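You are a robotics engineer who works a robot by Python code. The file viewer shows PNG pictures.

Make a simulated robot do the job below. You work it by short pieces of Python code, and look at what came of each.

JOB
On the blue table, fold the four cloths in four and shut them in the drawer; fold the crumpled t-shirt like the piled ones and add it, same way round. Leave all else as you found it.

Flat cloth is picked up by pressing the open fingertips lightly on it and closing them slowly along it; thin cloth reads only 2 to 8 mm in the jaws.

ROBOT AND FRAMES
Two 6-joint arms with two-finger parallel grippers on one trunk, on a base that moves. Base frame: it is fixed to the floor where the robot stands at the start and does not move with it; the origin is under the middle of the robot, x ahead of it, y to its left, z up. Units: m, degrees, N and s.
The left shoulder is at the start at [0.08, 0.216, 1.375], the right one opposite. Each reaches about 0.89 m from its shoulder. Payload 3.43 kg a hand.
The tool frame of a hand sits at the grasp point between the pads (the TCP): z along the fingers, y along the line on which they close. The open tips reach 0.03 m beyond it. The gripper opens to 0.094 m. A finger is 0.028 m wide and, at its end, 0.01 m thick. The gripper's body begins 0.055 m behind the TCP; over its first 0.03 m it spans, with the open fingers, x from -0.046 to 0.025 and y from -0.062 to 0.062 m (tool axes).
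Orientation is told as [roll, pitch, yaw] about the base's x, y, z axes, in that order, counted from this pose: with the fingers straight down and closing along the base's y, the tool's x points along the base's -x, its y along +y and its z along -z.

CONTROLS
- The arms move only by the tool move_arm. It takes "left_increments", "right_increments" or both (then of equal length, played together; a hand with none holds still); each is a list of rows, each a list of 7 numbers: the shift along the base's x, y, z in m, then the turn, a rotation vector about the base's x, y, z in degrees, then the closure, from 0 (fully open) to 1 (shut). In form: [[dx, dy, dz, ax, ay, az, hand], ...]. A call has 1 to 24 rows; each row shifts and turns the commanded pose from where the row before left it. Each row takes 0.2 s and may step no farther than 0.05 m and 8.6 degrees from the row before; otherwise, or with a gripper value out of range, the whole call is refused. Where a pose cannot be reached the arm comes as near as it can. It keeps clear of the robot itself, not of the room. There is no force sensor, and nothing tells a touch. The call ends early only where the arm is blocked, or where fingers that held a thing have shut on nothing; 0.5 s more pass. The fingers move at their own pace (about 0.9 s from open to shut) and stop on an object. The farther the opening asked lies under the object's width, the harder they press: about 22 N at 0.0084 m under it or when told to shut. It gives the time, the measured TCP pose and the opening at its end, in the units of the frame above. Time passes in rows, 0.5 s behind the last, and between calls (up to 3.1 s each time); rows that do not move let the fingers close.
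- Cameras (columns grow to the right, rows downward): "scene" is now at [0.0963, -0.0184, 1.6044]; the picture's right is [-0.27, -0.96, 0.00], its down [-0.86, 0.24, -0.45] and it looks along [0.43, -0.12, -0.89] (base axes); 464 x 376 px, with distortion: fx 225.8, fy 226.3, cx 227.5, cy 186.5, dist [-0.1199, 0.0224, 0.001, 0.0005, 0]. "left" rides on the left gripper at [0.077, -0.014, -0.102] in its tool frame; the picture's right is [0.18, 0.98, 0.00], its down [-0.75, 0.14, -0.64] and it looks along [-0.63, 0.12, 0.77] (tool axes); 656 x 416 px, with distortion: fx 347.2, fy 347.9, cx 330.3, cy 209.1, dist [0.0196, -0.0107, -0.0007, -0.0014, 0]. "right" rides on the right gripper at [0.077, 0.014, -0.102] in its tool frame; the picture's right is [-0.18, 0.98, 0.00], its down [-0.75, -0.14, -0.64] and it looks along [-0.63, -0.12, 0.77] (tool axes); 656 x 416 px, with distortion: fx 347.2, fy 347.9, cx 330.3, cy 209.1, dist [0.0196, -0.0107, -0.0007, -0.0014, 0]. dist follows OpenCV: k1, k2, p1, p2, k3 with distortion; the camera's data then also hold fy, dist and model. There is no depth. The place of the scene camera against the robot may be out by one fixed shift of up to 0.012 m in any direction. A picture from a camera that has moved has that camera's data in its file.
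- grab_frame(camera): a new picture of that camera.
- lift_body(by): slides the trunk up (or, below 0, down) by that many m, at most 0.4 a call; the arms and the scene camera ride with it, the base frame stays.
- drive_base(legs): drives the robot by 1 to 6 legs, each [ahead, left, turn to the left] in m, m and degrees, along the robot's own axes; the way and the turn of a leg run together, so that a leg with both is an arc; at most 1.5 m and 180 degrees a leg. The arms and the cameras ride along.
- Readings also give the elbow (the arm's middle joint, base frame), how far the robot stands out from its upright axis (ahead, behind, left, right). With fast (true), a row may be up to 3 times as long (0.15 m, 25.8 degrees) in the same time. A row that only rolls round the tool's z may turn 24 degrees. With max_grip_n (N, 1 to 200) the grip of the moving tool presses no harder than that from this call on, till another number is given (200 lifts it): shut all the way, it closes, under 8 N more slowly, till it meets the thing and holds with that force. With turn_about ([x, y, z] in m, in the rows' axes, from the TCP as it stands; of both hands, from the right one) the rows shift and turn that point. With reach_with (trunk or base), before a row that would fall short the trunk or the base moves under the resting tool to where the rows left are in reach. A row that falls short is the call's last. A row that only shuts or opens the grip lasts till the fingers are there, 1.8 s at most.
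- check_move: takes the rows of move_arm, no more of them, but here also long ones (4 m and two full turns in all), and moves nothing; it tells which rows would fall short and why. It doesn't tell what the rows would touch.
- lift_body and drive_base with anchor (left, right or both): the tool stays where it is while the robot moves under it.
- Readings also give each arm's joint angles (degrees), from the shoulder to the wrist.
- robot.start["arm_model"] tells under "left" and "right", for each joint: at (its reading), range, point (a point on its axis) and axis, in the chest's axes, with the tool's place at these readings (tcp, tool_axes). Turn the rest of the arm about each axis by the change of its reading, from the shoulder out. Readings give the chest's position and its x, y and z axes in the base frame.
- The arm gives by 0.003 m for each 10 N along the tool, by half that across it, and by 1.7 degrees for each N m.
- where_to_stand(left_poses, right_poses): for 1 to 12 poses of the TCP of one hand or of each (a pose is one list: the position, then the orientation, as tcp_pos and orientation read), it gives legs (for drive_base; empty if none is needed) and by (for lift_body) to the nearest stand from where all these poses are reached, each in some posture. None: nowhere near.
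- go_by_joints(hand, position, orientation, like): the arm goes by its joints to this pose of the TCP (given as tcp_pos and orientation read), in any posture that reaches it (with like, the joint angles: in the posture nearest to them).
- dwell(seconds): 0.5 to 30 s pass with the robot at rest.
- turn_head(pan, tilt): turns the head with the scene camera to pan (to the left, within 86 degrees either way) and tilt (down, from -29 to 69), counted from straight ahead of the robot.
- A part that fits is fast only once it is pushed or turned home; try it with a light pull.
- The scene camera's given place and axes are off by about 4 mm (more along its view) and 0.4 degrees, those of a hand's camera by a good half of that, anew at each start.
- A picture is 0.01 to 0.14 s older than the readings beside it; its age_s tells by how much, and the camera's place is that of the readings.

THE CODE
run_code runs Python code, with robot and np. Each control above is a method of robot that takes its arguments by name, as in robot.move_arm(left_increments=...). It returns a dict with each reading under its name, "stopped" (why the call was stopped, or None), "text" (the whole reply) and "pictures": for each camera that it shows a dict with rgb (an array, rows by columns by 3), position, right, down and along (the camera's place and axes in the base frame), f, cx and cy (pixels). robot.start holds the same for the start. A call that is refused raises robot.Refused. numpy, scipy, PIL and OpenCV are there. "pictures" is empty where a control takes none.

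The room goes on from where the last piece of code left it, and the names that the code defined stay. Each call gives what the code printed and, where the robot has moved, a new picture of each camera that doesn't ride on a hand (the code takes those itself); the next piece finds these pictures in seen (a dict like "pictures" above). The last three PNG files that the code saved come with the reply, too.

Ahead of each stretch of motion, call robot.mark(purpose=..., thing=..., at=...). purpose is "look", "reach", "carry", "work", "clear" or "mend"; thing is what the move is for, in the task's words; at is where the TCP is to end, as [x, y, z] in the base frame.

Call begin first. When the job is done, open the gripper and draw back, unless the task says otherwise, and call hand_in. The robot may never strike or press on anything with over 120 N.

Request:
begin()

```text
The code runs in /workdir/runs/start0.
time: 0.0
left_tcp_pos: [0.4771, 0.1196, 0.8969]
left_orientation: [0.0, 0.0, 0.0]
left_opening: 0.0941
left_joint angles: [-13.6, 9.8, 0.0, 101.0, 0.0, -110.8, 13.6]
left_elbow: [0.175, 0.193, 1.024]
right_tcp_pos: [0.4255, -0.3175, 0.8999]
right_orientation: [0.1, 0.1, 0.1]
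right_opening: 0.0941
right_joint angles: [16.5, 2.7, 0.0, 110.5, 0.0, -113.3, -16.5]
right_elbow: [0.132, -0.231, 1.014]
trunk travel left (down, up): [-0.706, 0.134]
robot x, y, heading: [-0.0027, 0.0043, -0.0]
stands out: [0.52, 0.33, 0.3, 0.38]
chest position: [0.0003, -0.0001, 1.3745]
chest axes: [[1.0, 0.0, -0.0002], [0.0, 1.0, 0.0], [0.0002, 0.0, 1.0]]
head pan, tilt: [-15.6, 63.5]
at 0 s; pictures: scene
```

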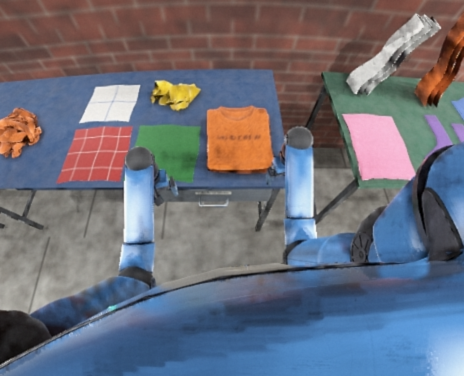

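```python
import numpy as np, cv2
from PIL import Image
print(robot.start.keys())
for k,v in robot.start.items():
    if k not in ('pictures','text'): print(k, v)
P={}
for c in ['scene','left','right']:
    r=robot.grab_frame(camera=c)
    p=r['pictures'][c]; P[c]=p
    print(c,{k:v for k,v in p.items() if k!='rgb'})
    im=Image.fromarray(p['rgb'])
    s=3 if c=='scene' else 2
    im.resize((im.width*s,im.height*s),Image.LANCZOS).save(c+'.png')
```

```text
dict_keys(['stopped', 'text', 'time', 'left_tcp_pos', 'left_orientation', 'left_opening', 'left_joint angles', 'left_elbow', 'right_tcp_pos', 'right_orientation', 'right_opening', 'right_joint angles', 'right_elbow', 'trunk travel left (down, up)', 'robot x, y, heading', 'stands out', 'chest position', 'chest axes', 'head pan, tilt', 'pictures', 'arm_model'])
stopped None
time 0.0
left_tcp_pos [0.4771, 0.1196, 0.8969]
left_orientation [0.0, 0.0, 0.0]
left_opening 0.0941
left_joint angles [-13.6, 9.8, 0.0, 101.0, 0.0, -110.8, 13.6]
left_elbow [0.175, 0.193, 1.024]
right_tcp_pos [0.4255, -0.3175, 0.8999]
right_orientation [0.1, 0.1, 0.1]
right_opening 0.0941
right_joint angles [16.5, 2.7, 0.0, 110.5, 0.0, -113.3, -16.5]
right_elbow [0.132, -0.231, 1.014]
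trunk travel left (down, up) [-0.706, 0.134]
robot x, y, heading [-0.0027, 0.0043, -0.0]
stands out [0.52, 0.33, 0.3, 0.38]
chest position [0.0003, -0.0001, 1.3745]
chest axes [[1.0, 0.0, -0.0002], [0.0, 1.0, 0.0], [0.0002, 0.0, 1.0]]
head pan, tilt [-15.6, 63.5]
arm_model {'left': {'at': [-13.61, 9.81, 0.0, 101.0, -0.02, -110.78, 13.62], 'range': [[-107.0, 107.0], [-66.0, 124.0], [0.0, 0.0], [2.0, 147.0], [-164.0, 164.0], [-115.0, 115.0], [-172.0, 172.0]], 'point': [[0.0797, 0.2157, 0.1021], [0.0797, 0.2157, 0.0002], [0.0978, 0.2113, -0.1069], [0.1753, 0.1926, -0.3506], [0.2804, 0.1671, -0.349], [0.4766, 0.1196, -0.2723], [0.4766, 0.1197, -0.3423]], 'axis': [[-0.0002, 0.0, 1.0], [-0.2352, -0.9719, 0.0], [0.0, 0.0, 0.0], [-0.2352, -0.9719, 0.0], [-0.9084, 0.2199, -0.3556], [-0.2351, -0.972, -0.0003], [-0.0008, -0.0001, 1.0]], 'slides': [False, False, False, False, False, False, False], 'tcp': [0.4767, 0.1197, -0.4773], 'tool_axes': [[-1.0, -0.0004, -0.0008], [-0.0004, 1.0, 0.0001], [0.0008, 0.0001, -1.0]]}, 'right': {'at': [16.46, 2.68, 0.0, 110.47, 0.04, -113.29, -16.55], 'range': [[-107.0, 107.0], [-66.0, 124.0], [0.0, 0.0], [2.0, 147.0], [-164.0, 164.0], [-115.0, 115.0], [-172.0, 172.0]], 'point': [[0.0797, -0.2156, 0.1021], [0.0797, -0.2156, 0.0002], [0.0846, -0.217, -0.1084], [0.1315, -0.2309, -0.3601], [0.2351, -0.2615, -0.3541], [0.4255, -0.3177, -0.2692], [0.4254, -0.3176, -0.3392]], 'axis': [[0.0002, 0.0, -1.0], [-0.2833, -0.959, 0.0], [0.0, 0.0, 0.0], [-0.2833, -0.959, 0.0], [0.8817, -0.2604, 0.3934], [-0.283, -0.9591, -0.0006], [-0.0018, 0.0012, -1.0]], 'slides': [False, False, False, False, False, False, False], 'tcp': [0.4251, -0.3175, -0.4742], 'tool_axes': [[-1.0, -0.0019, 0.0018], [-0.0018, 1.0, 0.0012], [-0.0018, 0.0012, -1.0]]}}
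scene {'position': array([ 0.0963, -0.0184,  1.6044]), 'right': array([-0.2682, -0.9634,  0.    ]), 'down': array([-0.8619,  0.24  , -0.4467]), 'along': array([ 0.4303, -0.1198, -0.8947]), 'f': 225.8, 'cx': 227.5, 'cy': 186.5, 'fy': 226.3, 'dist': array([-0.1199,  0.0224,  0.001 ,  0.0005,  0.    ]), 'model': 'radial', 'age_s': 0.05}
left {'position': array([0.3997, 0.1055, 0.9985]), 'right': array([-1.828e-01,  9.831e-01,  2.000e-04]), 'down': array([0.7518, 0.1397, 0.6444]), 'along': array([ 0.6334,  0.118 , -0.7647]), 'f': 347.2, 'cx': 330.3, 'cy': 209.1, 'fy': 347.9, 'dist': array([ 0.0196, -0.0107, -0.0007, -0.0014,  0.    ]), 'model': 'radial', 'age_s': 0.04}
right {'position': array([ 0.3489, -0.3029,  1.0028]), 'right': array([0.184 , 0.9829, 0.0017]), 'down': array([ 0.7535, -0.1422,  0.642 ]), 'along': array([ 0.6313, -0.1168, -0.7667]), 'f': 347.2, 'cx': 330.3, 'cy': 209.1, 'fy': 347.9, 'dist': array([ 0.0196, -0.0107, -0.0007, -0.0014,  0.    ]), 'model': 'radial', 'age_s': 0.028}
at 0 s; pictures: scene.png, left.png, right.png
```

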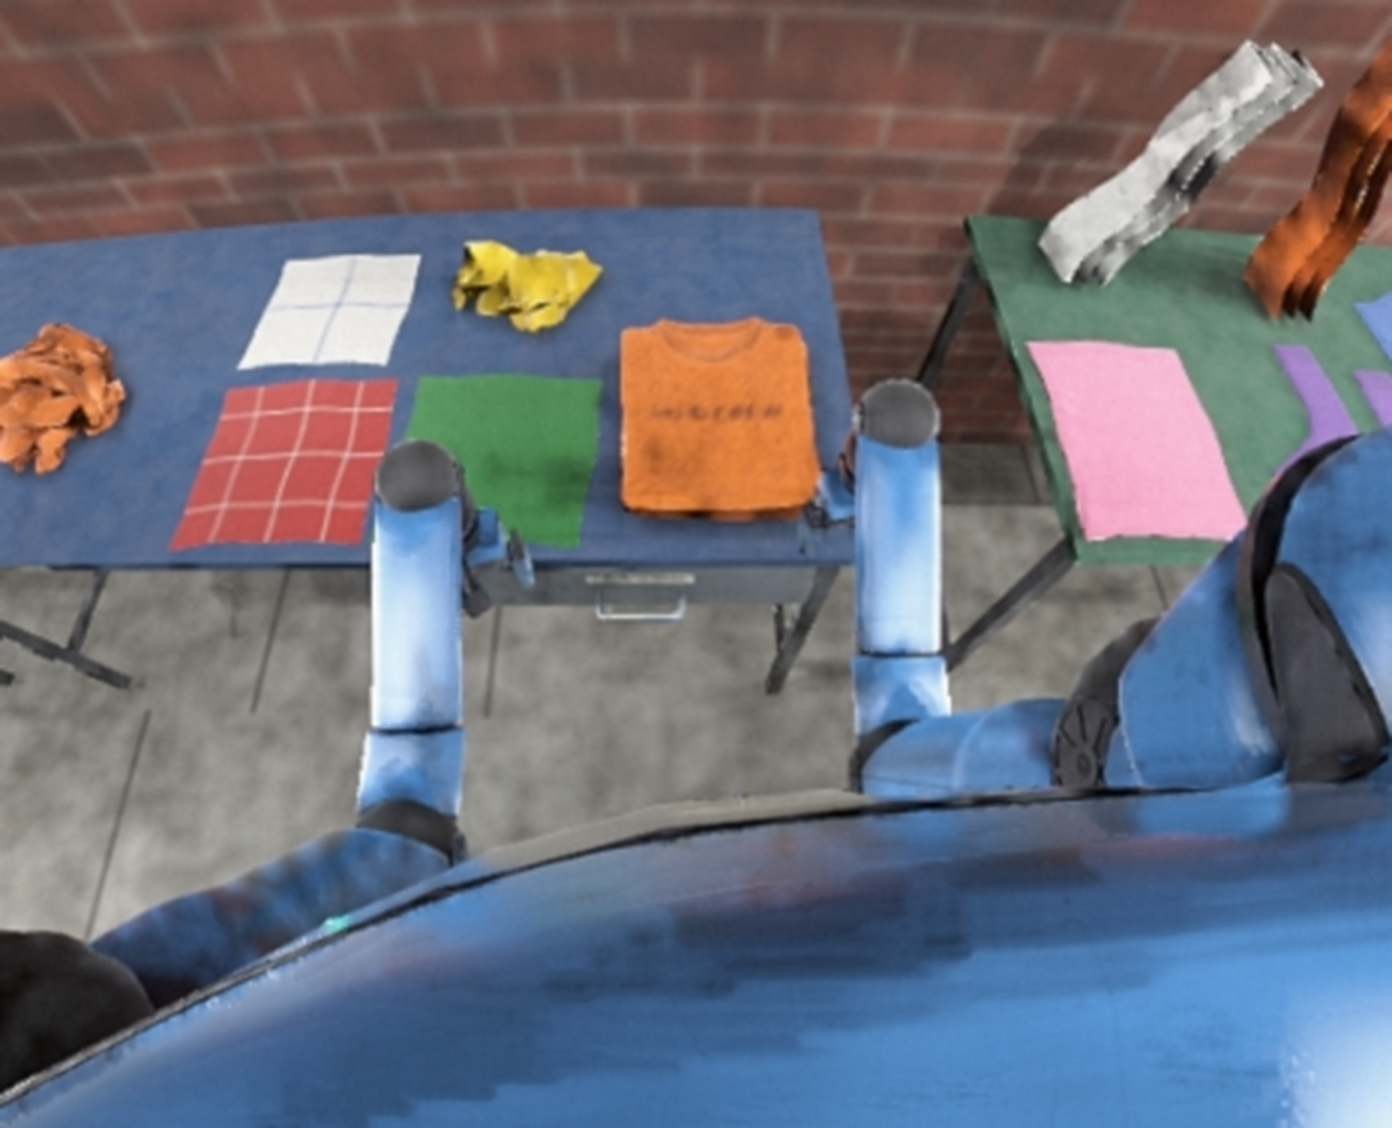

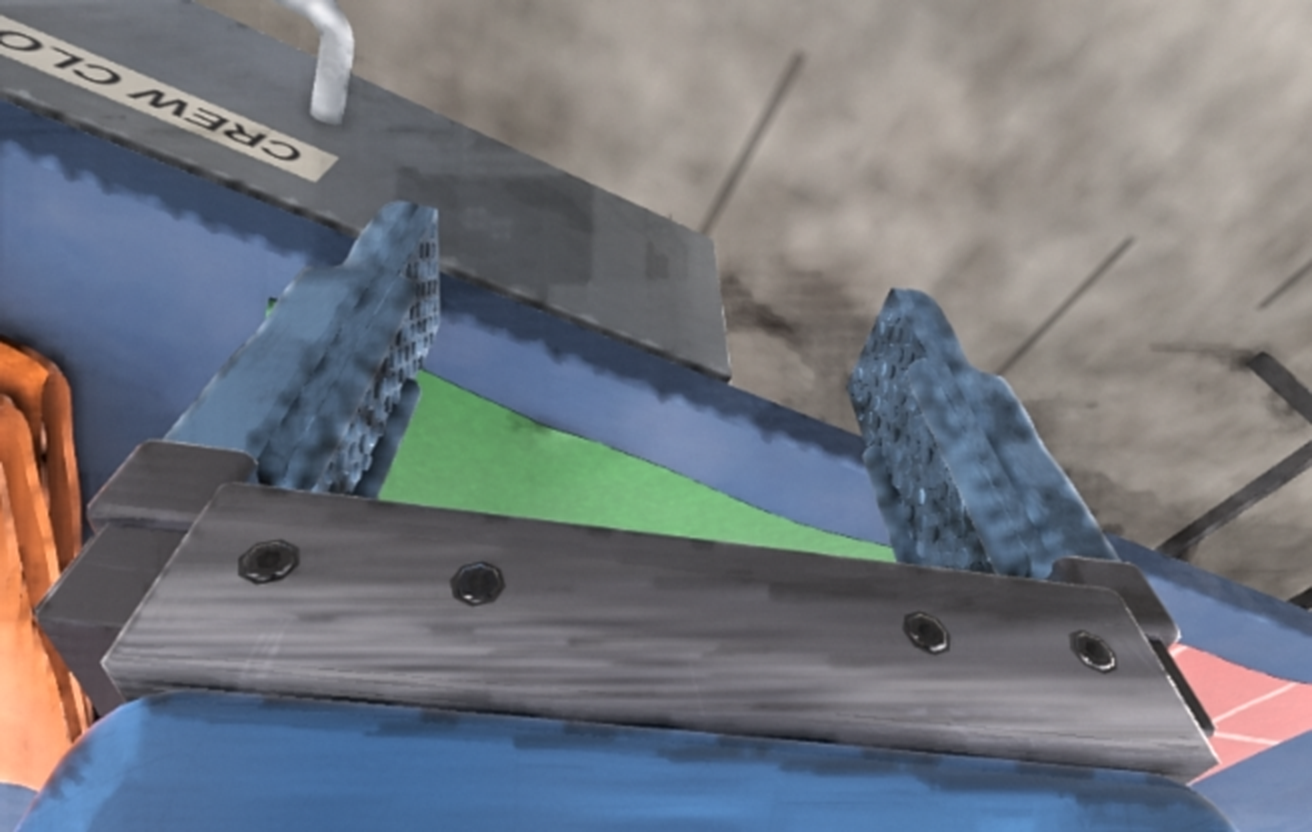

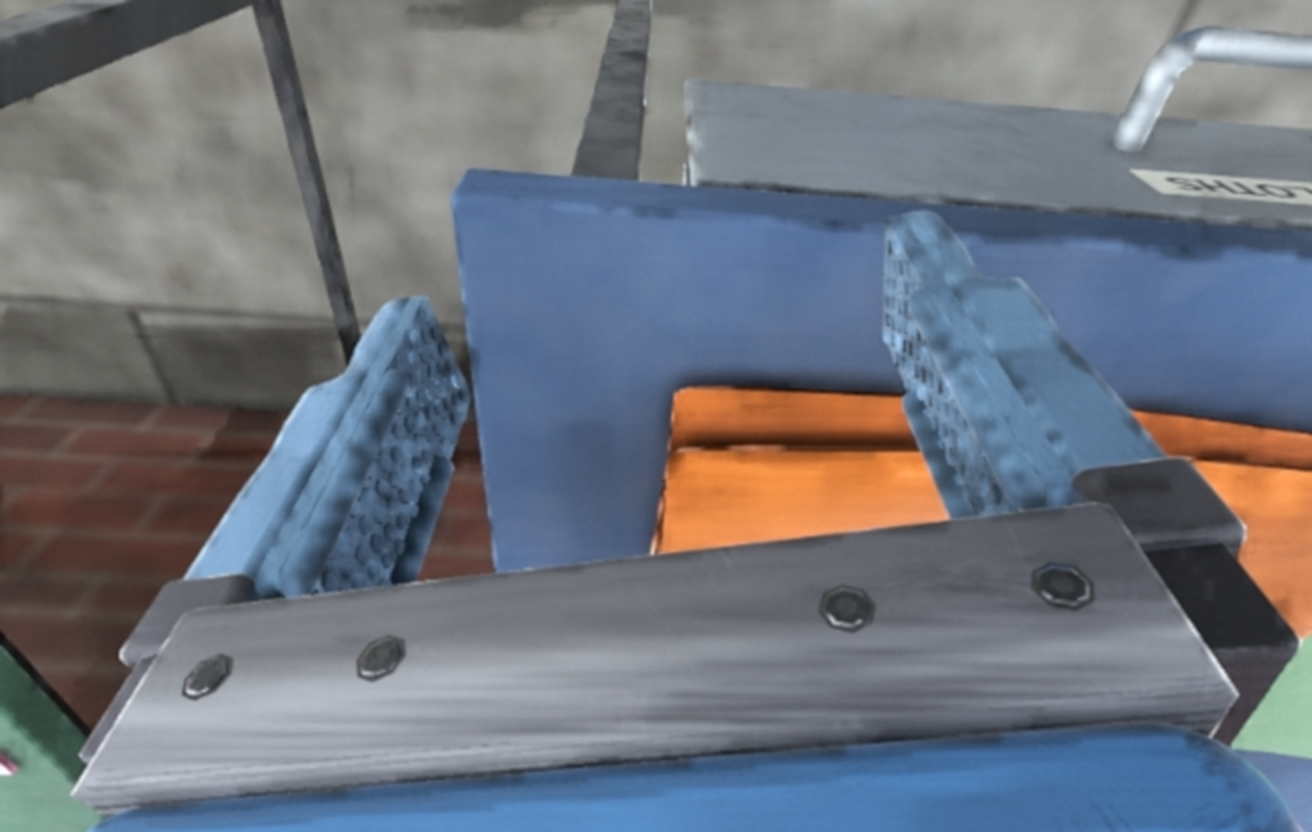

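```python
from scipy.spatial.transform import Rotation as Rot
def K(p): return np.array([[p['f'],0,p['cx']],[0,p['fy'],p['cy']],[0,0,1]])
def Rm(p): return np.array([p['right'],p['down'],p['along']])
def ray(p,u,v):
    x=cv2.undistortPointsIter(np.array([[[u,v]]],float),K(p),np.array(p['dist'],float),None,None,(cv2.TERM_CRITERIA_COUNT|cv2.TERM_CRITERIA_EPS,100,1e-9))[0,0]
    d=Rm(p).T@np.array([x[0],x[1],1]); return d/np.linalg.norm(d)
def onz(p,u,v,z):
    d=ray(p,u,v); o=np.array(p['position']); return o+d*(z-o[2])/d[2]
def proj(p,X):
    X=np.atleast_2d(np.array(X,float)); c=(X-p['position'])@Rm(p).T
    x=c[:,0]/c[:,2]; y=c[:,1]/c[:,2]; k1,k2,p1,p2,k3=p['dist']; r2=x*x+y*y
    f=1+k1*r2+k2*r2*r2+k3*r2**3
    xd=x*f+2*p1*x*y+p2*(r2+2*x*x); yd=y*f+p1*(r2+2*y*y)+2*p2*x*y
    uv=np.stack([p['f']*xd+p['cx'],p['fy']*yd+p['cy']],1); uv[c[:,2]<0.01]=-1e4
    return uv
def tri(obs):
    A=np.zeros((3,3));b=np.zeros(3)
    for p,u,v in obs:
        d=ray(p,u,v);M=np.eye(3)-np.outer(d,d);A+=M;b+=M@p['position']
    X=np.linalg.solve(A,b)
    return X,[np.round(proj(p,X)[0]-[u,v],1) for p,u,v in obs]
def crop(p,u0,v0,u1,v1,s,name):
    im=Image.fromarray(p['rgb']).crop((u0,v0,u1,v1)); im.resize((im.width*s,im.height*s),Image.BICUBIC).save(name)
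S=P['scene'];L=P['left'];R=P['right']
def s3(u,v): return ((u+.5)/3-.5,(v+.5)/3-.5)
def s2(u,v): return ((u+.5)/2-.5,(v+.5)/2-.5)
print('green corner',tri([(S,*s3(580,548)),(L,*s2(268,299))]))
print('handle left root',tri([(S,*s3(601,597)),(L,*s2(328,116))]))
print('handle right root',tri([(S,*s3(683,597)),(R,*s2(1130,143))]))
print('label left top',tri([(S,*s3(586,575)),(L,*s2(316,183))]))
print('label right top',tri([(S,*s3(695,575)),(R,*s2(1162,194))]))
print('drawer right bottom',tri([(S,*s3(803,603)),(R,*s2(688,81))]))
crop(S,150,160,300,220,9,'a.png')
crop(S,0,60,150,200,8,'b.png')
crop(S,130,60,290,190,8,'c.png')
```

```text
green corner (array([0.53681369, 0.00267228, 0.80207722]), [array([0.1, 0.1]), array([0.2, 0.8])])
handle left root (array([ 0.5074633 , -0.00844226,  0.7055997 ]), [array([-0.1, -0.8]), array([ 0.9, -4.3])])
handle right root (array([ 0.48122233, -0.12372925,  0.69685132]), [array([-0.2, -1.1]), array([ 0.4, -6.3])])
label left top (array([0.51595534, 0.00441599, 0.75925191]), [array([0.1, 0.3]), array([-0.1,  1.9])])
label right top (array([ 0.4802605 , -0.14164257,  0.75542568]), [array([-0. , -0.3]), array([ 0.2, -2. ])])
drawer right bottom (array([ 0.4411389 , -0.30648238,  0.6382809 ]), [array([-0.1, -0.1]), array([-0.3, -0.7])])
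at 0 s; pictures: a.png, b.png, c.png
```

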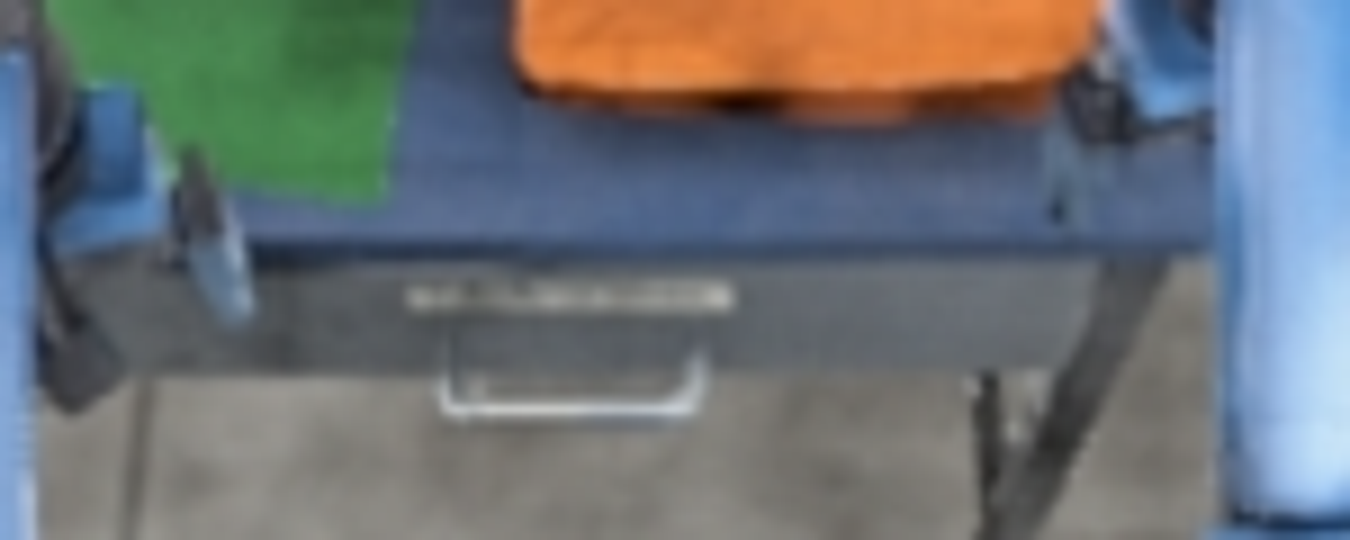

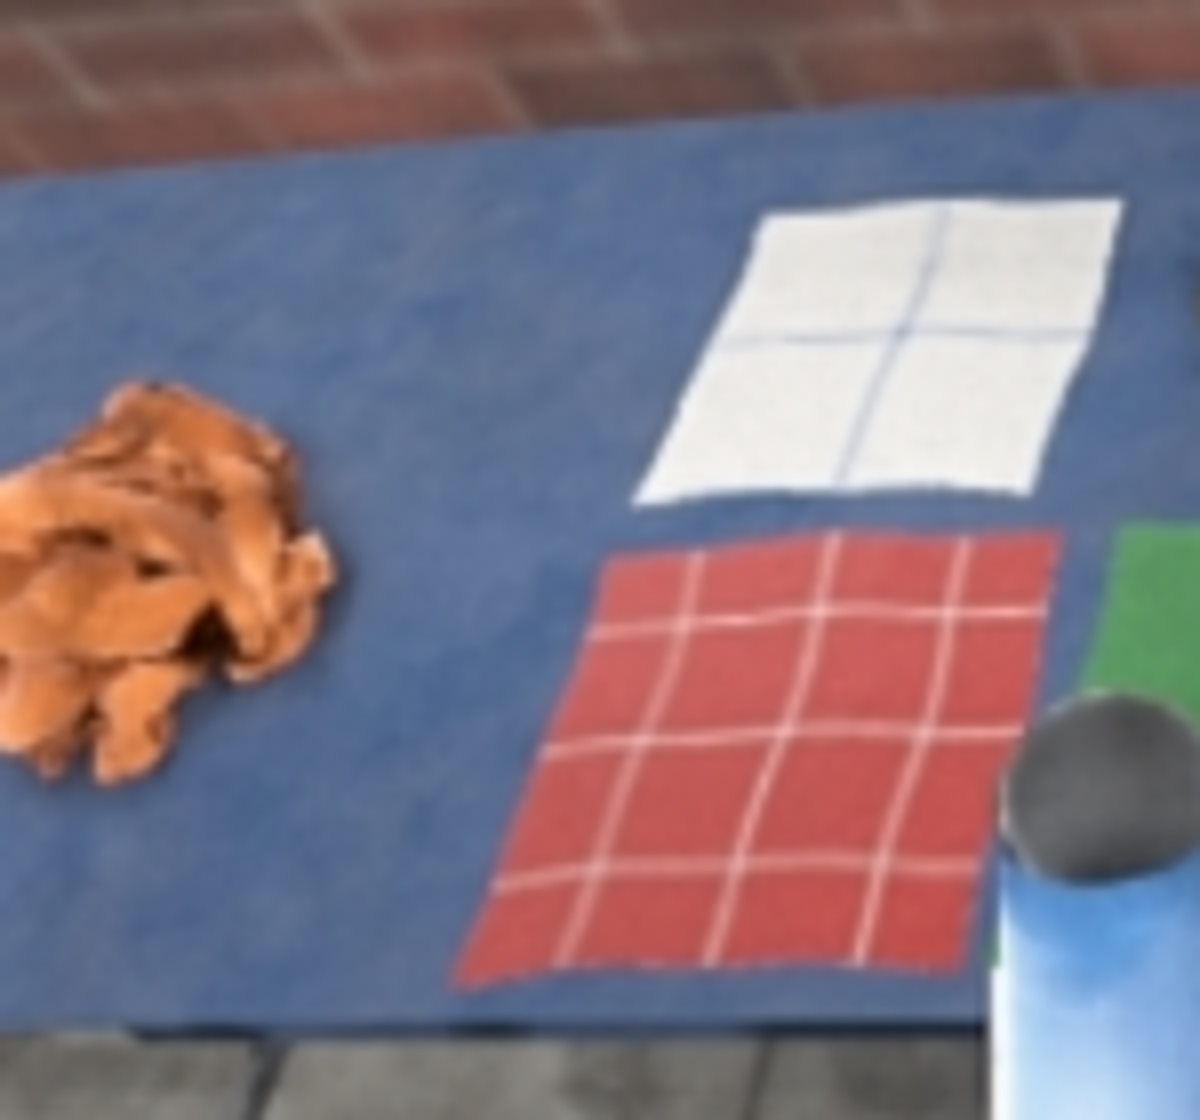

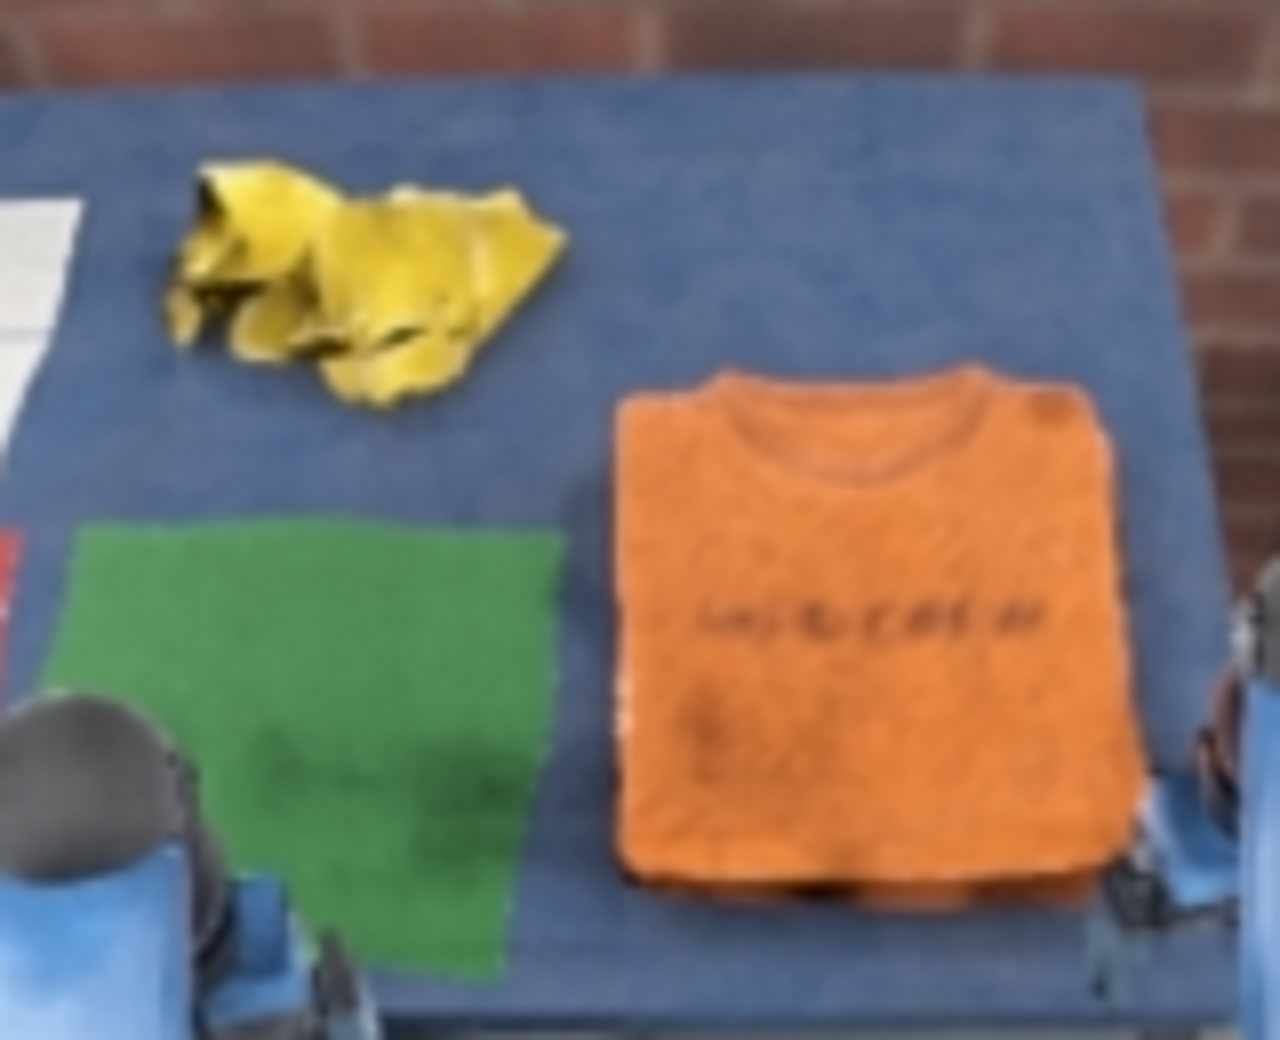

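```python
robot.mark(purpose='look',thing='blue table',at=[0.4771,0.1196,0.8969])
r=robot.turn_head(pan=22,tilt=52)
print(r['text'])
S2=robot.grab_frame(camera='scene')['pictures']['scene']
crop(S2,0,0,464,376,3,'a.png')
ZT=0.80
for n,uv in dict(tblFR=(852,561),tblBR=(817,209),tblF0=(0,566),tblF1=(300,563),tblF2=(560,561),tblB0=(0,247),tblB1=(450,212),
  g_fr=(580,548),g_br=(602,380),g_bl=(420,375),r_br=(397,379),r_bl=(227,388),r_fl=(170,551),r_fr=(361,545),
  w_fl=(237,369),w_fr=(387,365),w_br=(421,255),w_bl=(286,260)).items():
    print(n,np.round(onz(S,*s3(*uv),ZT),3))
```

```text
time: 1.4
left_tcp_pos: [0.4771, 0.1196, 0.8968]
left_orientation: [0.0, 0.0, 0.0]
left_opening: 0.0941
left_joint angles: [-13.6, 9.8, 0.0, 101.0, 0.0, -110.8, 13.6]
left_elbow: [0.175, 0.193, 1.024]
right_tcp_pos: [0.4255, -0.3175, 0.8999]
right_orientation: [0.1, 0.1, 0.1]
right_opening: 0.0941
right_joint angles: [16.5, 2.7, 0.0, 110.5, 0.0, -113.3, -16.5]
right_elbow: [0.132, -0.231, 1.014]
trunk travel left (down, up): [-0.706, 0.134]
robot x, y, heading: [-0.0027, 0.0043, -0.0]
stands out: [0.52, 0.33, 0.3, 0.38]
chest position: [0.0003, -0.0, 1.3745]
chest axes: [[1.0, 0.0, -0.0002], [0.0, 1.0, 0.0], [0.0002, 0.0, 1.0]]
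head pan, tilt: [21.9, 52.1]
tblFR [ 0.422 -0.343  0.8  ]
tblBR [ 1.129 -0.567  0.8  ]
tblF0 [0.751 0.866 0.8  ]
tblF1 [0.622 0.385 0.8  ]
tblF2 [0.527 0.033 0.8  ]
tblB0 [1.584 1.067 0.8  ]
tblB1 [1.318 0.104 0.8  ]
g_fr [0.539 0.003 0.8  ]
g_br [ 0.818 -0.088  0.8  ]
g_bl [0.913 0.189 0.8  ]
r_br [0.916 0.226 0.8  ]
r_bl [0.989 0.511 0.8  ]
r_fl [0.697 0.582 0.8  ]
r_fr [0.626 0.297 0.8  ]
w_fl [1.027 0.497 0.8  ]
w_fr [0.951 0.241 0.8  ]
w_br [1.208 0.167 0.8  ]
w_bl [1.286 0.421 0.8  ]
at 1 s; pictures: scene, a.png
```

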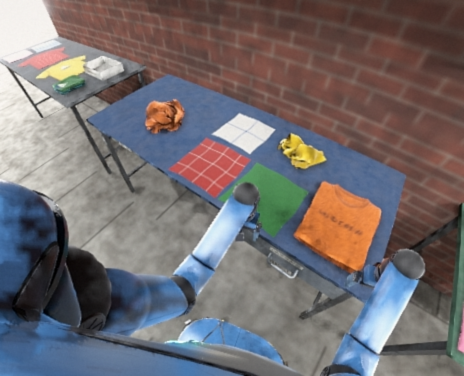

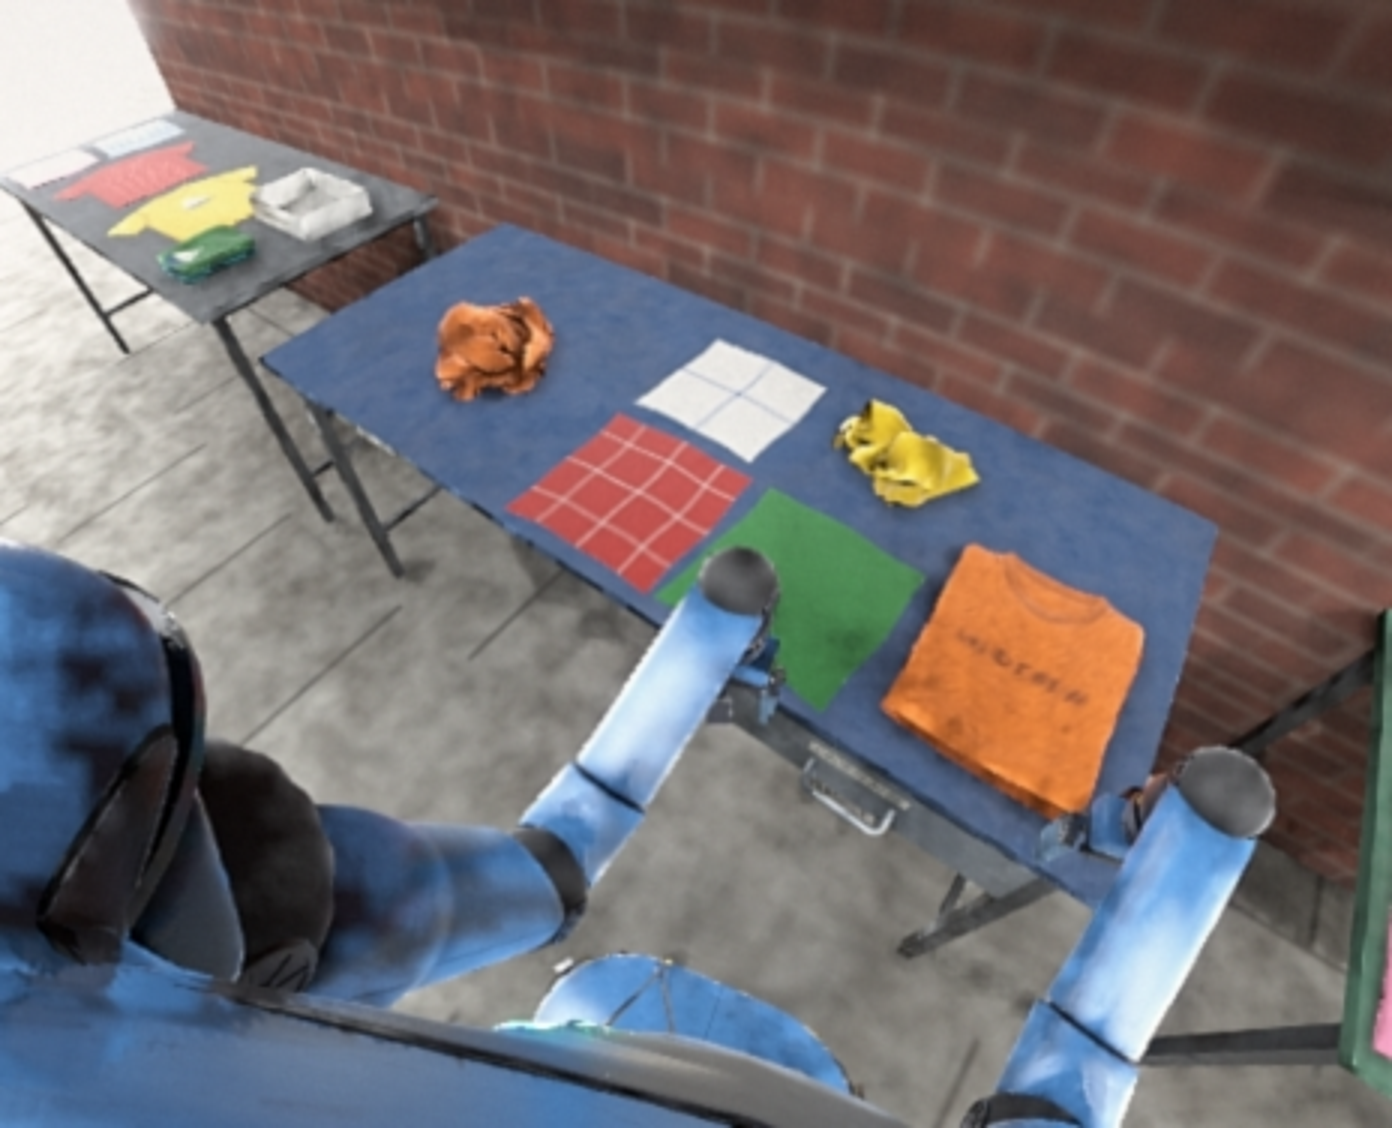

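```python
for n,uv in dict(FL=(262,358),BL=(508,224),BR=(1217,526),F1=(500,515),F2=(1100,899),g_fl=(655,598),g_fr=(823,710),g_br=(925,577),g_bl=(772,487)).items():
    print(n,np.round(onz(S2,*s3(*uv),ZT),3))
TH=np.radians(-15.3)
EA=np.array([np.cos(TH),np.sin(TH),0]); EB=np.array([-np.sin(TH),np.cos(TH),0]); O=np.array([0.423,-0.343,0])
def W(a,b,z): return O+a*EA+b*EB+np.array([0,0,z])
def T(X):
    X=np.array(X,float); return np.array([(X-O)@EA,(X-O)@EB,X[2]])
from PIL import ImageDraw
def ortho(p,a0,a1,b0,b1,z=None,ppm=1000,name=None,grid=0.05,pts=None):
    z=ZT if z is None else z
    nb=int((b1-b0)*ppm); na=int((a1-a0)*ppm)
    bb,aa=np.meshgrid(b1-(np.arange(nb)+.5)/ppm,a1-(np.arange(na)+.5)/ppm)
    X=O+aa[...,None]*EA+bb[...,None]*EB+np.array([0,0,z])
    Xf=X.reshape(-1,3)
    uv=proj(p,Xf)
    c=(Xf-p['position'])@Rm(p).T
    uv[(c[:,0]**2+c[:,1]**2)>(1.9*c[:,2])**2]=-1e4
    uv=uv.reshape(na,nb,2).astype(np.float32)
    im=cv2.remap(np.ascontiguousarray(p['rgb']),uv[...,0],uv[...,1],cv2.INTER_CUBIC)
    if name:
        I=Image.fromarray(im); d=ImageDraw.Draw(I,'RGBA')
        if grid:
            for a in np.arange(np.ceil(a0/grid-1e-6),a1/grid)*grid:
                y=(a1-a)*ppm; d.line([(0,y),(nb,y)],fill=(255,255,255,60)); d.text((2,y-11),'%.2f'%a,fill=(255,255,0,255))
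            for b in np.arange(np.ceil(b0/grid-1e-6),b1/grid)*grid:
                x=(b1-b)*ppm; d.line([(x,0),(x,na)],fill=(255,255,255,60)); d.text((x+2,2),'%.2f'%b,fill=(255,255,0,255))
        for q in (pts or []):
            x=(b1-q[1])*ppm;y=(a1-q[0])*ppm; d.ellipse([x-3,y-3,x+3,y+3],outline=(0,255,255,255))
        I.save(name)
    return im
ortho(S2,-0.15,0.85,-0.1,1.95,ppm=750,name='a.png',grid=0.1)
ortho(S,-0.15,0.85,-0.1,1.95,ppm=750,name='b.png',grid=0.1)
print(T([0,0,0]),T([0.4771, 0.1196, 0.8968]),T([0.4255, -0.3175, 0.8999]))
```

```text
FL [0.875 1.324 0.8  ]
BL [1.58  1.128 0.8  ]
BR [ 1.115 -0.56   0.8  ]
F1 [0.675 0.582 0.8  ]
F2 [ 0.418 -0.368  0.8  ]
g_fl [0.619 0.282 0.8  ]
g_fr [0.537 0.005 0.8  ]
g_br [ 0.808 -0.085  0.8  ]
g_bl [0.9   0.189 0.8  ]
[-0.49851624  0.21922489  0.        ] [-0.06988512  0.46047979  0.8968    ] [-0.00431737  0.0252559   0.8999    ]
at 1 s; pictures: a.png, b.png
```

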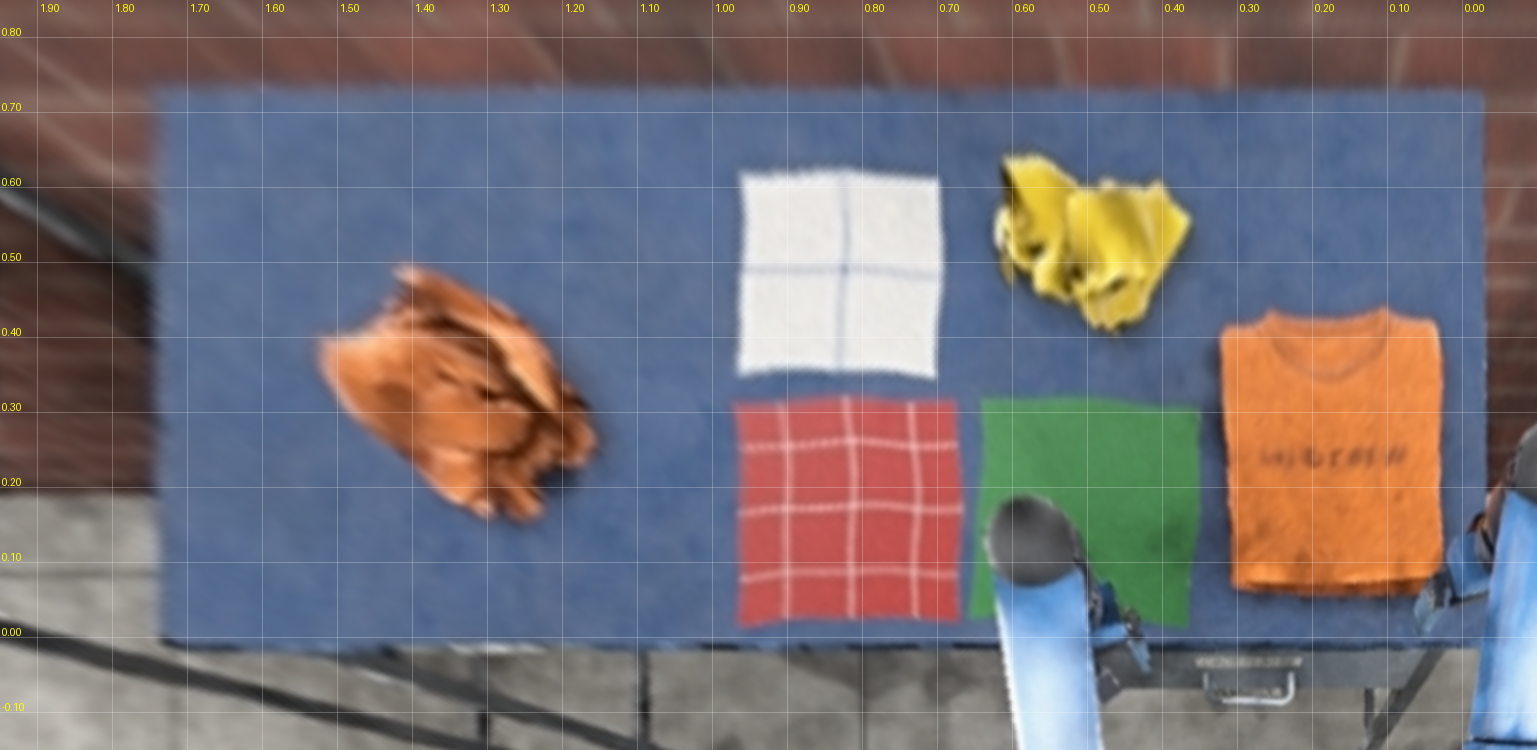

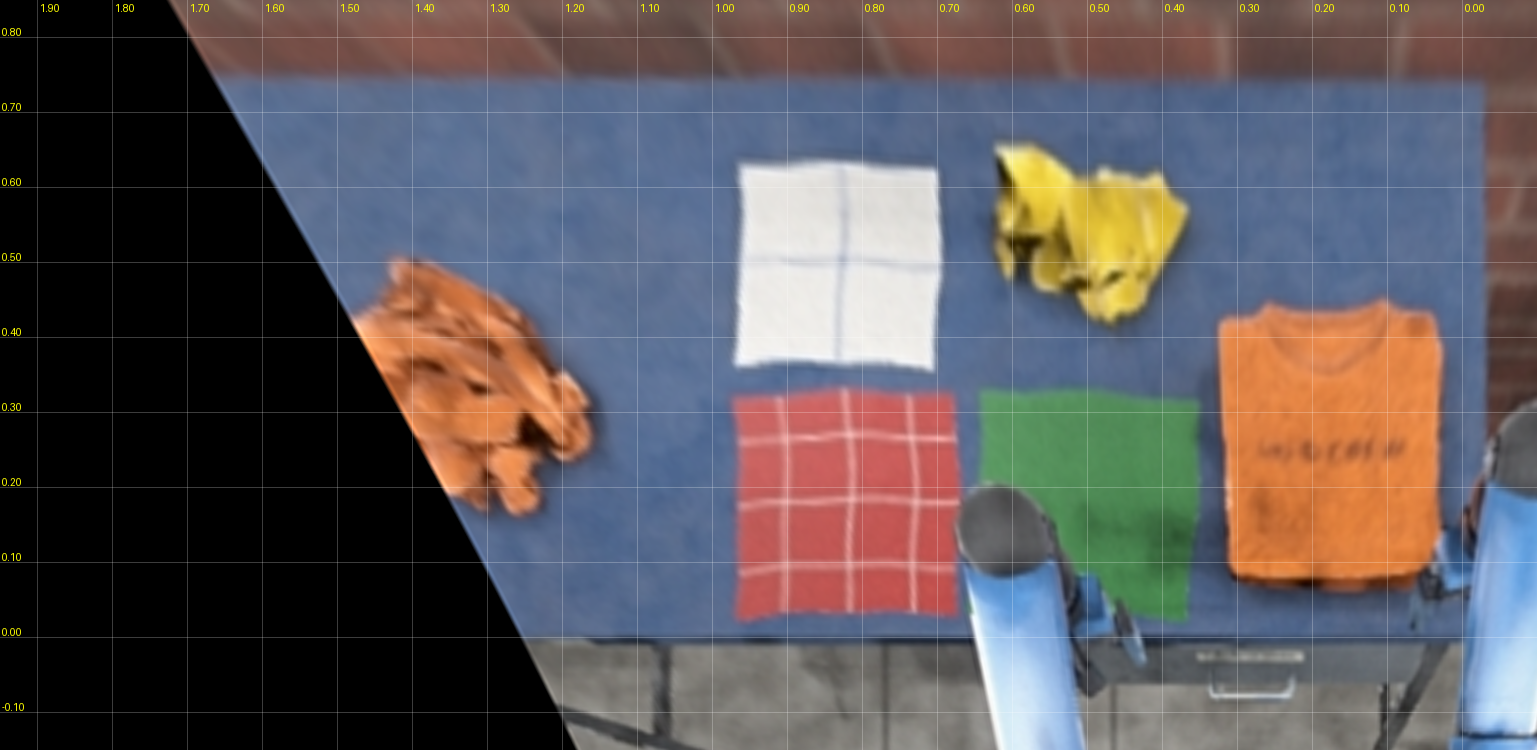

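```python
HD=np.degrees(TH)
R0=np.diag([-1.,1,-1])
def ori2R(o): return Rot.from_euler('xyz',o,degrees=True).as_matrix()@R0
def R2ori(Rr): return Rot.from_matrix(Rr@R0.T).as_euler('xyz',degrees=True)
for a in [0.1,0.3,0.4,0.5,0.6,0.7]:
  for b in [0.5,0.85]:
    r=robot.where_to_stand(left_poses=[list(W(a,b+0.14,0.83))+[0,0,HD]],right_poses=[list(W(a,b-0.14,0.83))+[0,0,HD]])
    print(a,b,r['text'] if r else r)
for z in [0.1,0.2,0.3,0.4]:
    print(z,[np.round(onz(S2,*s3(*uv),z),3) for uv in [(620,955),(700,972),(800,1020),(860,1095),(535,1015)]])
```

```text
0.1 0.5 legs: [[0.15, 0.0, 0.0]]
by: -0.1
0.1 0.85 legs: [[0.3, 0.3, 0.0]]
by: 0.0
0.3 0.5 legs: [[0.3, 0.0, 0.0]]
by: -0.1
0.3 0.85 legs: [[0.45, 0.3, 0.0]]
by: 0.0
0.4 0.5 legs: [[0.45, 0.225, 0.0], [0.0, 0.0, -15.0]]
by: -0.1
0.4 0.85 legs: [[0.525, 0.525, 0.0], [0.0, 0.0, -15.0]]
by: -0.1
0.5 0.5 legs: [[0.45, 0.225, 0.0], [0.0, 0.0, -15.0]]
by: -0.1
0.5 0.85 legs: [[0.525, 0.525, 0.0], [0.0, 0.0, -15.0]]
by: -0.1
0.6 0.5 legs: None
by: None
0.6 0.85 legs: None
by: None
0.7 0.5 legs: None
by: None
0.7 0.85 legs: None
by: None
0.1 [array([0.226, 0.217, 0.1  ]), array([0.257, 0.056, 0.1  ]), array([ 0.247, -0.156,  0.1  ]), array([ 0.164, -0.299,  0.1  ]), array([0.061, 0.324, 0.1  ])]
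0.2 [array([0.218, 0.204, 0.2  ]), array([0.247, 0.054, 0.2  ]), array([ 0.238, -0.143,  0.2  ]), array([ 0.161, -0.277,  0.2  ]), array([0.064, 0.305, 0.2  ])]
0.3 [array([0.21 , 0.192, 0.3  ]), array([0.237, 0.053, 0.3  ]), array([ 0.228, -0.131,  0.3  ]), array([ 0.157, -0.255,  0.3  ]), array([0.067, 0.286, 0.3  ])]
0.4 [array([0.202, 0.18 , 0.4  ]), array([0.228, 0.051, 0.4  ]), array([ 0.219, -0.119,  0.4  ]), array([ 0.153, -0.233,  0.4  ]), array([0.07 , 0.266, 0.4  ])]
at 1 s; pictures: scene
```

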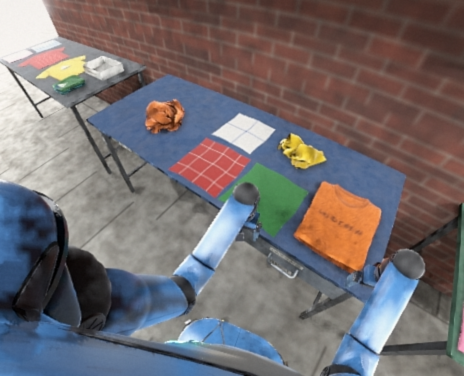

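```python
from scipy.spatial.transform import Slerp
from scipy.optimize import least_squares
ST=dict(r)if False else dict(robot.start)
def upd(r):
    for k,v in r.items():
        if k not in('pictures','text'): ST[k]=v
    if r.get('stopped'): print('STOPPED:',r['stopped'])
    return r
upd(robot.grab_frame(camera='scene'))
RT=Rot.from_euler('z',HD,degrees=True).as_matrix()
def OR(yaw=0,fw=0,lf=0):
    # hand yaw about its own axis, fingers tilted forward (+a) by fw and toward +b by lf
    tv=np.radians([lf,-fw,0.0])
    return RT@Rot.from_rotvec(tv).as_matrix()@Rot.from_euler('z',yaw,degrees=True).as_matrix()@R0
def pose(h): return np.array(ST[h+'_tcp_pos'],float),ori2R(ST[h+'_orientation'])
def tip(h):
    p,Rr=pose(h); return T(p+0.03*Rr[:,2])
GR={'left':0.0,'right':0.0}
def cl(w): return float(np.clip(1-w/0.094,0,1))
AM=robot.start['arm_model']
def fk(h,q):
    m=AM[h]; Rr=np.eye(3); t=np.zeros(3); pts=[]
    for i in range(7):
        pts.append(Rr@np.array(m['point'][i])+t)
        if i==2: continue
        ax=np.array(m['axis'][i]); pt=np.array(m['point'][i])
        Ri=Rot.from_rotvec(ax/np.linalg.norm(ax)*np.radians(q[i]-m['at'][i])).as_matrix()
        t=Rr@(pt-Ri@pt)+t; Rr=Rr@Ri
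    return Rr@np.array(m['tcp'])+t,Rr@np.array(m['tool_axes']).T,pts
def chest(stand=None):
    if stand is None: return np.array(ST['chest position']),np.array(ST['chest axes']).T
    return W(*stand[:3]),Rot.from_euler('z',HD+(stand[3] if len(stand)>3 else 0),degrees=True).as_matrix()
def ik(h,tipT,Rr,stand=None,q0=None):
    c,C=chest(stand); p=W(*tipT)-0.03*Rr[:,2]; pc=C.T@(p-c); Rc=C.T@Rr
    rg=np.array(AM[h]['range'],float); idx=[0,1,3,4,5,6]
    q0=np.array(ST[h+'_joint angles'] if q0 is None else q0,float)
    def f(x):
        q=np.zeros(7);q[idx]=x; P_,R_,_=fk(h,q)
        return np.r_[(P_-pc)*1000,np.degrees(Rot.from_matrix(R_@Rc.T).as_rotvec())*3]
    s=least_squares(f,np.clip(q0[idx],rg[idx,0]+.1,rg[idx,1]-.1),bounds=(rg[idx,0],rg[idx,1]))
    q=np.zeros(7);q[idx]=s.x
    return q,float(np.linalg.norm(s.fun))
def rows_for(h,keys,start=None):
    # keys: (n_rows, tip(a,b,z) or None, R or None, closure or None)
    p,Rr=pose(h) if start is None else start
    tp=p+0.03*Rr[:,2]; g=GR[h]; rows=[]
    for n,t2,R2,g2 in keys:
        t2=tp if t2 is None else W(*t2); R2=Rr if R2 is None else R2; g2=g if g2 is None else g2
        rv=Rot.from_matrix(R2@Rr.T).as_rotvec(); Ra=Rr
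        for i in range(1,n+1):
            s=i/n; Ri=Rot.from_rotvec(rv*s).as_matrix()@Ra; pi=tp+(t2-tp)*s-0.03*Ri[:,2]
            rows.append([*map(float,pi-p),*map(float,np.degrees(rv/n)),float(g+(g2-g)*s)]); p=pi
        tp=t2;Rr=R2;g=g2
    return rows,(p,Rr),g
CMD={}
def mv(L=None,R=None,check=False,cont=False,quiet=False,**kw):
    a={};end={}
    for h,k in(('left',L),('right',R)):
        if k is not None:
            rows,e,g=rows_for(h,k,CMD.get(h) if cont else None); a[h+'_increments']=rows; end[h]=(e,g)
    n=max(len(v) for v in a.values())
    for k,v in a.items():
        while len(v)<n: v.append([0,0,0,0,0,0,v[-1][6]])
    lim=3 if kw.get('fast') else 1
    for k,v in a.items():
        A=np.array(v); s=np.linalg.norm(A[:,:3],axis=1).max(); t=np.linalg.norm(A[:,3:6],axis=1).max()
        if s>0.05*lim or t>8.6*lim: print('step big',k,round(s,3),round(t,1))
    if check:
        r=robot.check_move(**a); print(n,'rows:',r['text']); return r
    for i in range(0,n,24):
        r=upd(robot.move_arm(**{k:v[i:i+24] for k,v in a.items()},**kw))
        for h in end: GR[h]=a[h+'_increments'][min(i+23,n-1)][6]
        if r['stopped']: print(r['text']); break
    for h,(e,g) in end.items(): CMD[h]=e
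    if not quiet: state()
    return r
def state():
    for h in('left','right'):
        e=''
        if h in CMD: e='err mm %s'%np.round((pose(h)[0]-CMD[h][0])@RT*1000,1)
        print(h,'tip',np.round(tip(h),4),'open',ST[h+'_opening'],'q',ST[h+'_joint angles'],e)
    x,y,hd=ST['robot x, y, heading']; print('robot',np.round(T(ST['chest position']),3),'hd',round(hd-HD,1),'t',ST['time'])
def drive_to(a,b,hd=0,**kw):
    x,y,h=ST['robot x, y, heading']; d=(W(a,b,0)-np.array([x,y,0]))[:2]; th=np.radians(HD+hd-h)
    ang=-np.radians(h)-th/2; c,s=np.cos(ang),np.sin(ang); k=(th/2)/np.sin(th/2) if abs(th)>1e-6 else 1
    v=k*np.array([c*d[0]-s*d[1],s*d[0]+c*d[1]])
    r=upd(robot.drive_base(legs=[[float(v[0]),float(v[1]),float(np.degrees(th))]],**kw)); CMD.clear(); state(); return r
def mark(purpose,thing,t): robot.mark(purpose=purpose,thing=thing,at=[float(x) for x in W(t[0],t[1],t[2]+0.03)])
def pic(c): return upd(robot.grab_frame(camera=c))['pictures'][c]
def save(p,name,s=2):
    im=Image.fromarray(p['rgb']); im.resize((int(im.width*s),int(im.height*s)),Image.LANCZOS).save(name)
stand=(-0.32,0.505,1.3745)
for tp,o in [((0.31,0.635,0.80),OR(-90)),((0.17,0.635,0.93),OR(-90,20)),((0.03,0.635,0.815),OR(-90,40)),((0.13,0.78,0.92),OR(-45,10))]:
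    print(tp,[np.round(x,1) for x in ik('left',tp,o,stand)])
```

```text
(0.31, 0.635, 0.8) [array([ -8.9,  36.4,   0. ,  47.6,  -0. , -84. , -81.1]), np.float64(0.0)]
(0.17, 0.635, 0.93) [array([ -14.6,    2.3,    0. ,  119.6,   -5.1, -102.5,  -77.4]), np.float64(0.0)]
(0.03, 0.635, 0.815) [array([-35.8, -33.3,   0. , 119.8, -27.1, -55.4, -44.9]), np.float64(0.0)]
(0.13, 0.78, 0.92) [array([  10.2,    1.5,    0. ,  120.7,    1.9, -112.4,  -54.3]), np.float64(0.0)]
at 1 s; pictures: none, as the robot has not moved
```

```python
def rel(x,y,z):  # robot frame -> table frame
    c,C=chest(); X=c+C@np.array([x,y,0]); X[2]=z; return tuple(T(X))
mark('reach','green cloth',(0.31,0.635,0.80))
Rz15=Rot.from_euler('z',-HD,degrees=True).as_matrix()
mv(L=[(7,rel(0.49,0.27,0.92),Rz15@OR(-45,10),0.3)],R=[(7,rel(0.49,-0.27,0.92),Rz15@OR(45,10),0.3)])
drive_to(-0.32,0.505)
upd(robot.turn_head(pan=0,tilt=58))
S3=pic('scene'); save(S3,'a.png',3)
ortho(S3,-0.1,0.8,-0.05,1.1,ppm=1200,name='b.png')
```

```text
left tip [-0.097   0.6098  0.9204] open 0.0661 q [8.6, 7.3, 0.0, 113.9, 1.8, -111.3, -52.8] err mm [-0.2  1.   0.4]
right tip [0.0459 0.0885 0.9203] open 0.0661 q [8.3, 7.4, 0.0, 113.7, 1.5, -111.4, -52.9] err mm [0.4 0.5 0.4]
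robot [-0.498  0.22   1.374] hd 15.3 t 3.3
left tip [0.1697 0.7682 0.9215] open 0.0661 q [8.5, 7.3, 0.0, 113.8, 1.7, -111.3, -52.6] 
right tip [0.1689 0.2278 0.9204] open 0.0661 q [8.4, 7.4, 0.0, 113.7, 1.5, -111.3, -52.8] 
robot [-0.321  0.498  1.374] hd 0.0 t 5.9
at 7 s; pictures: scene, a.png, b.png
```

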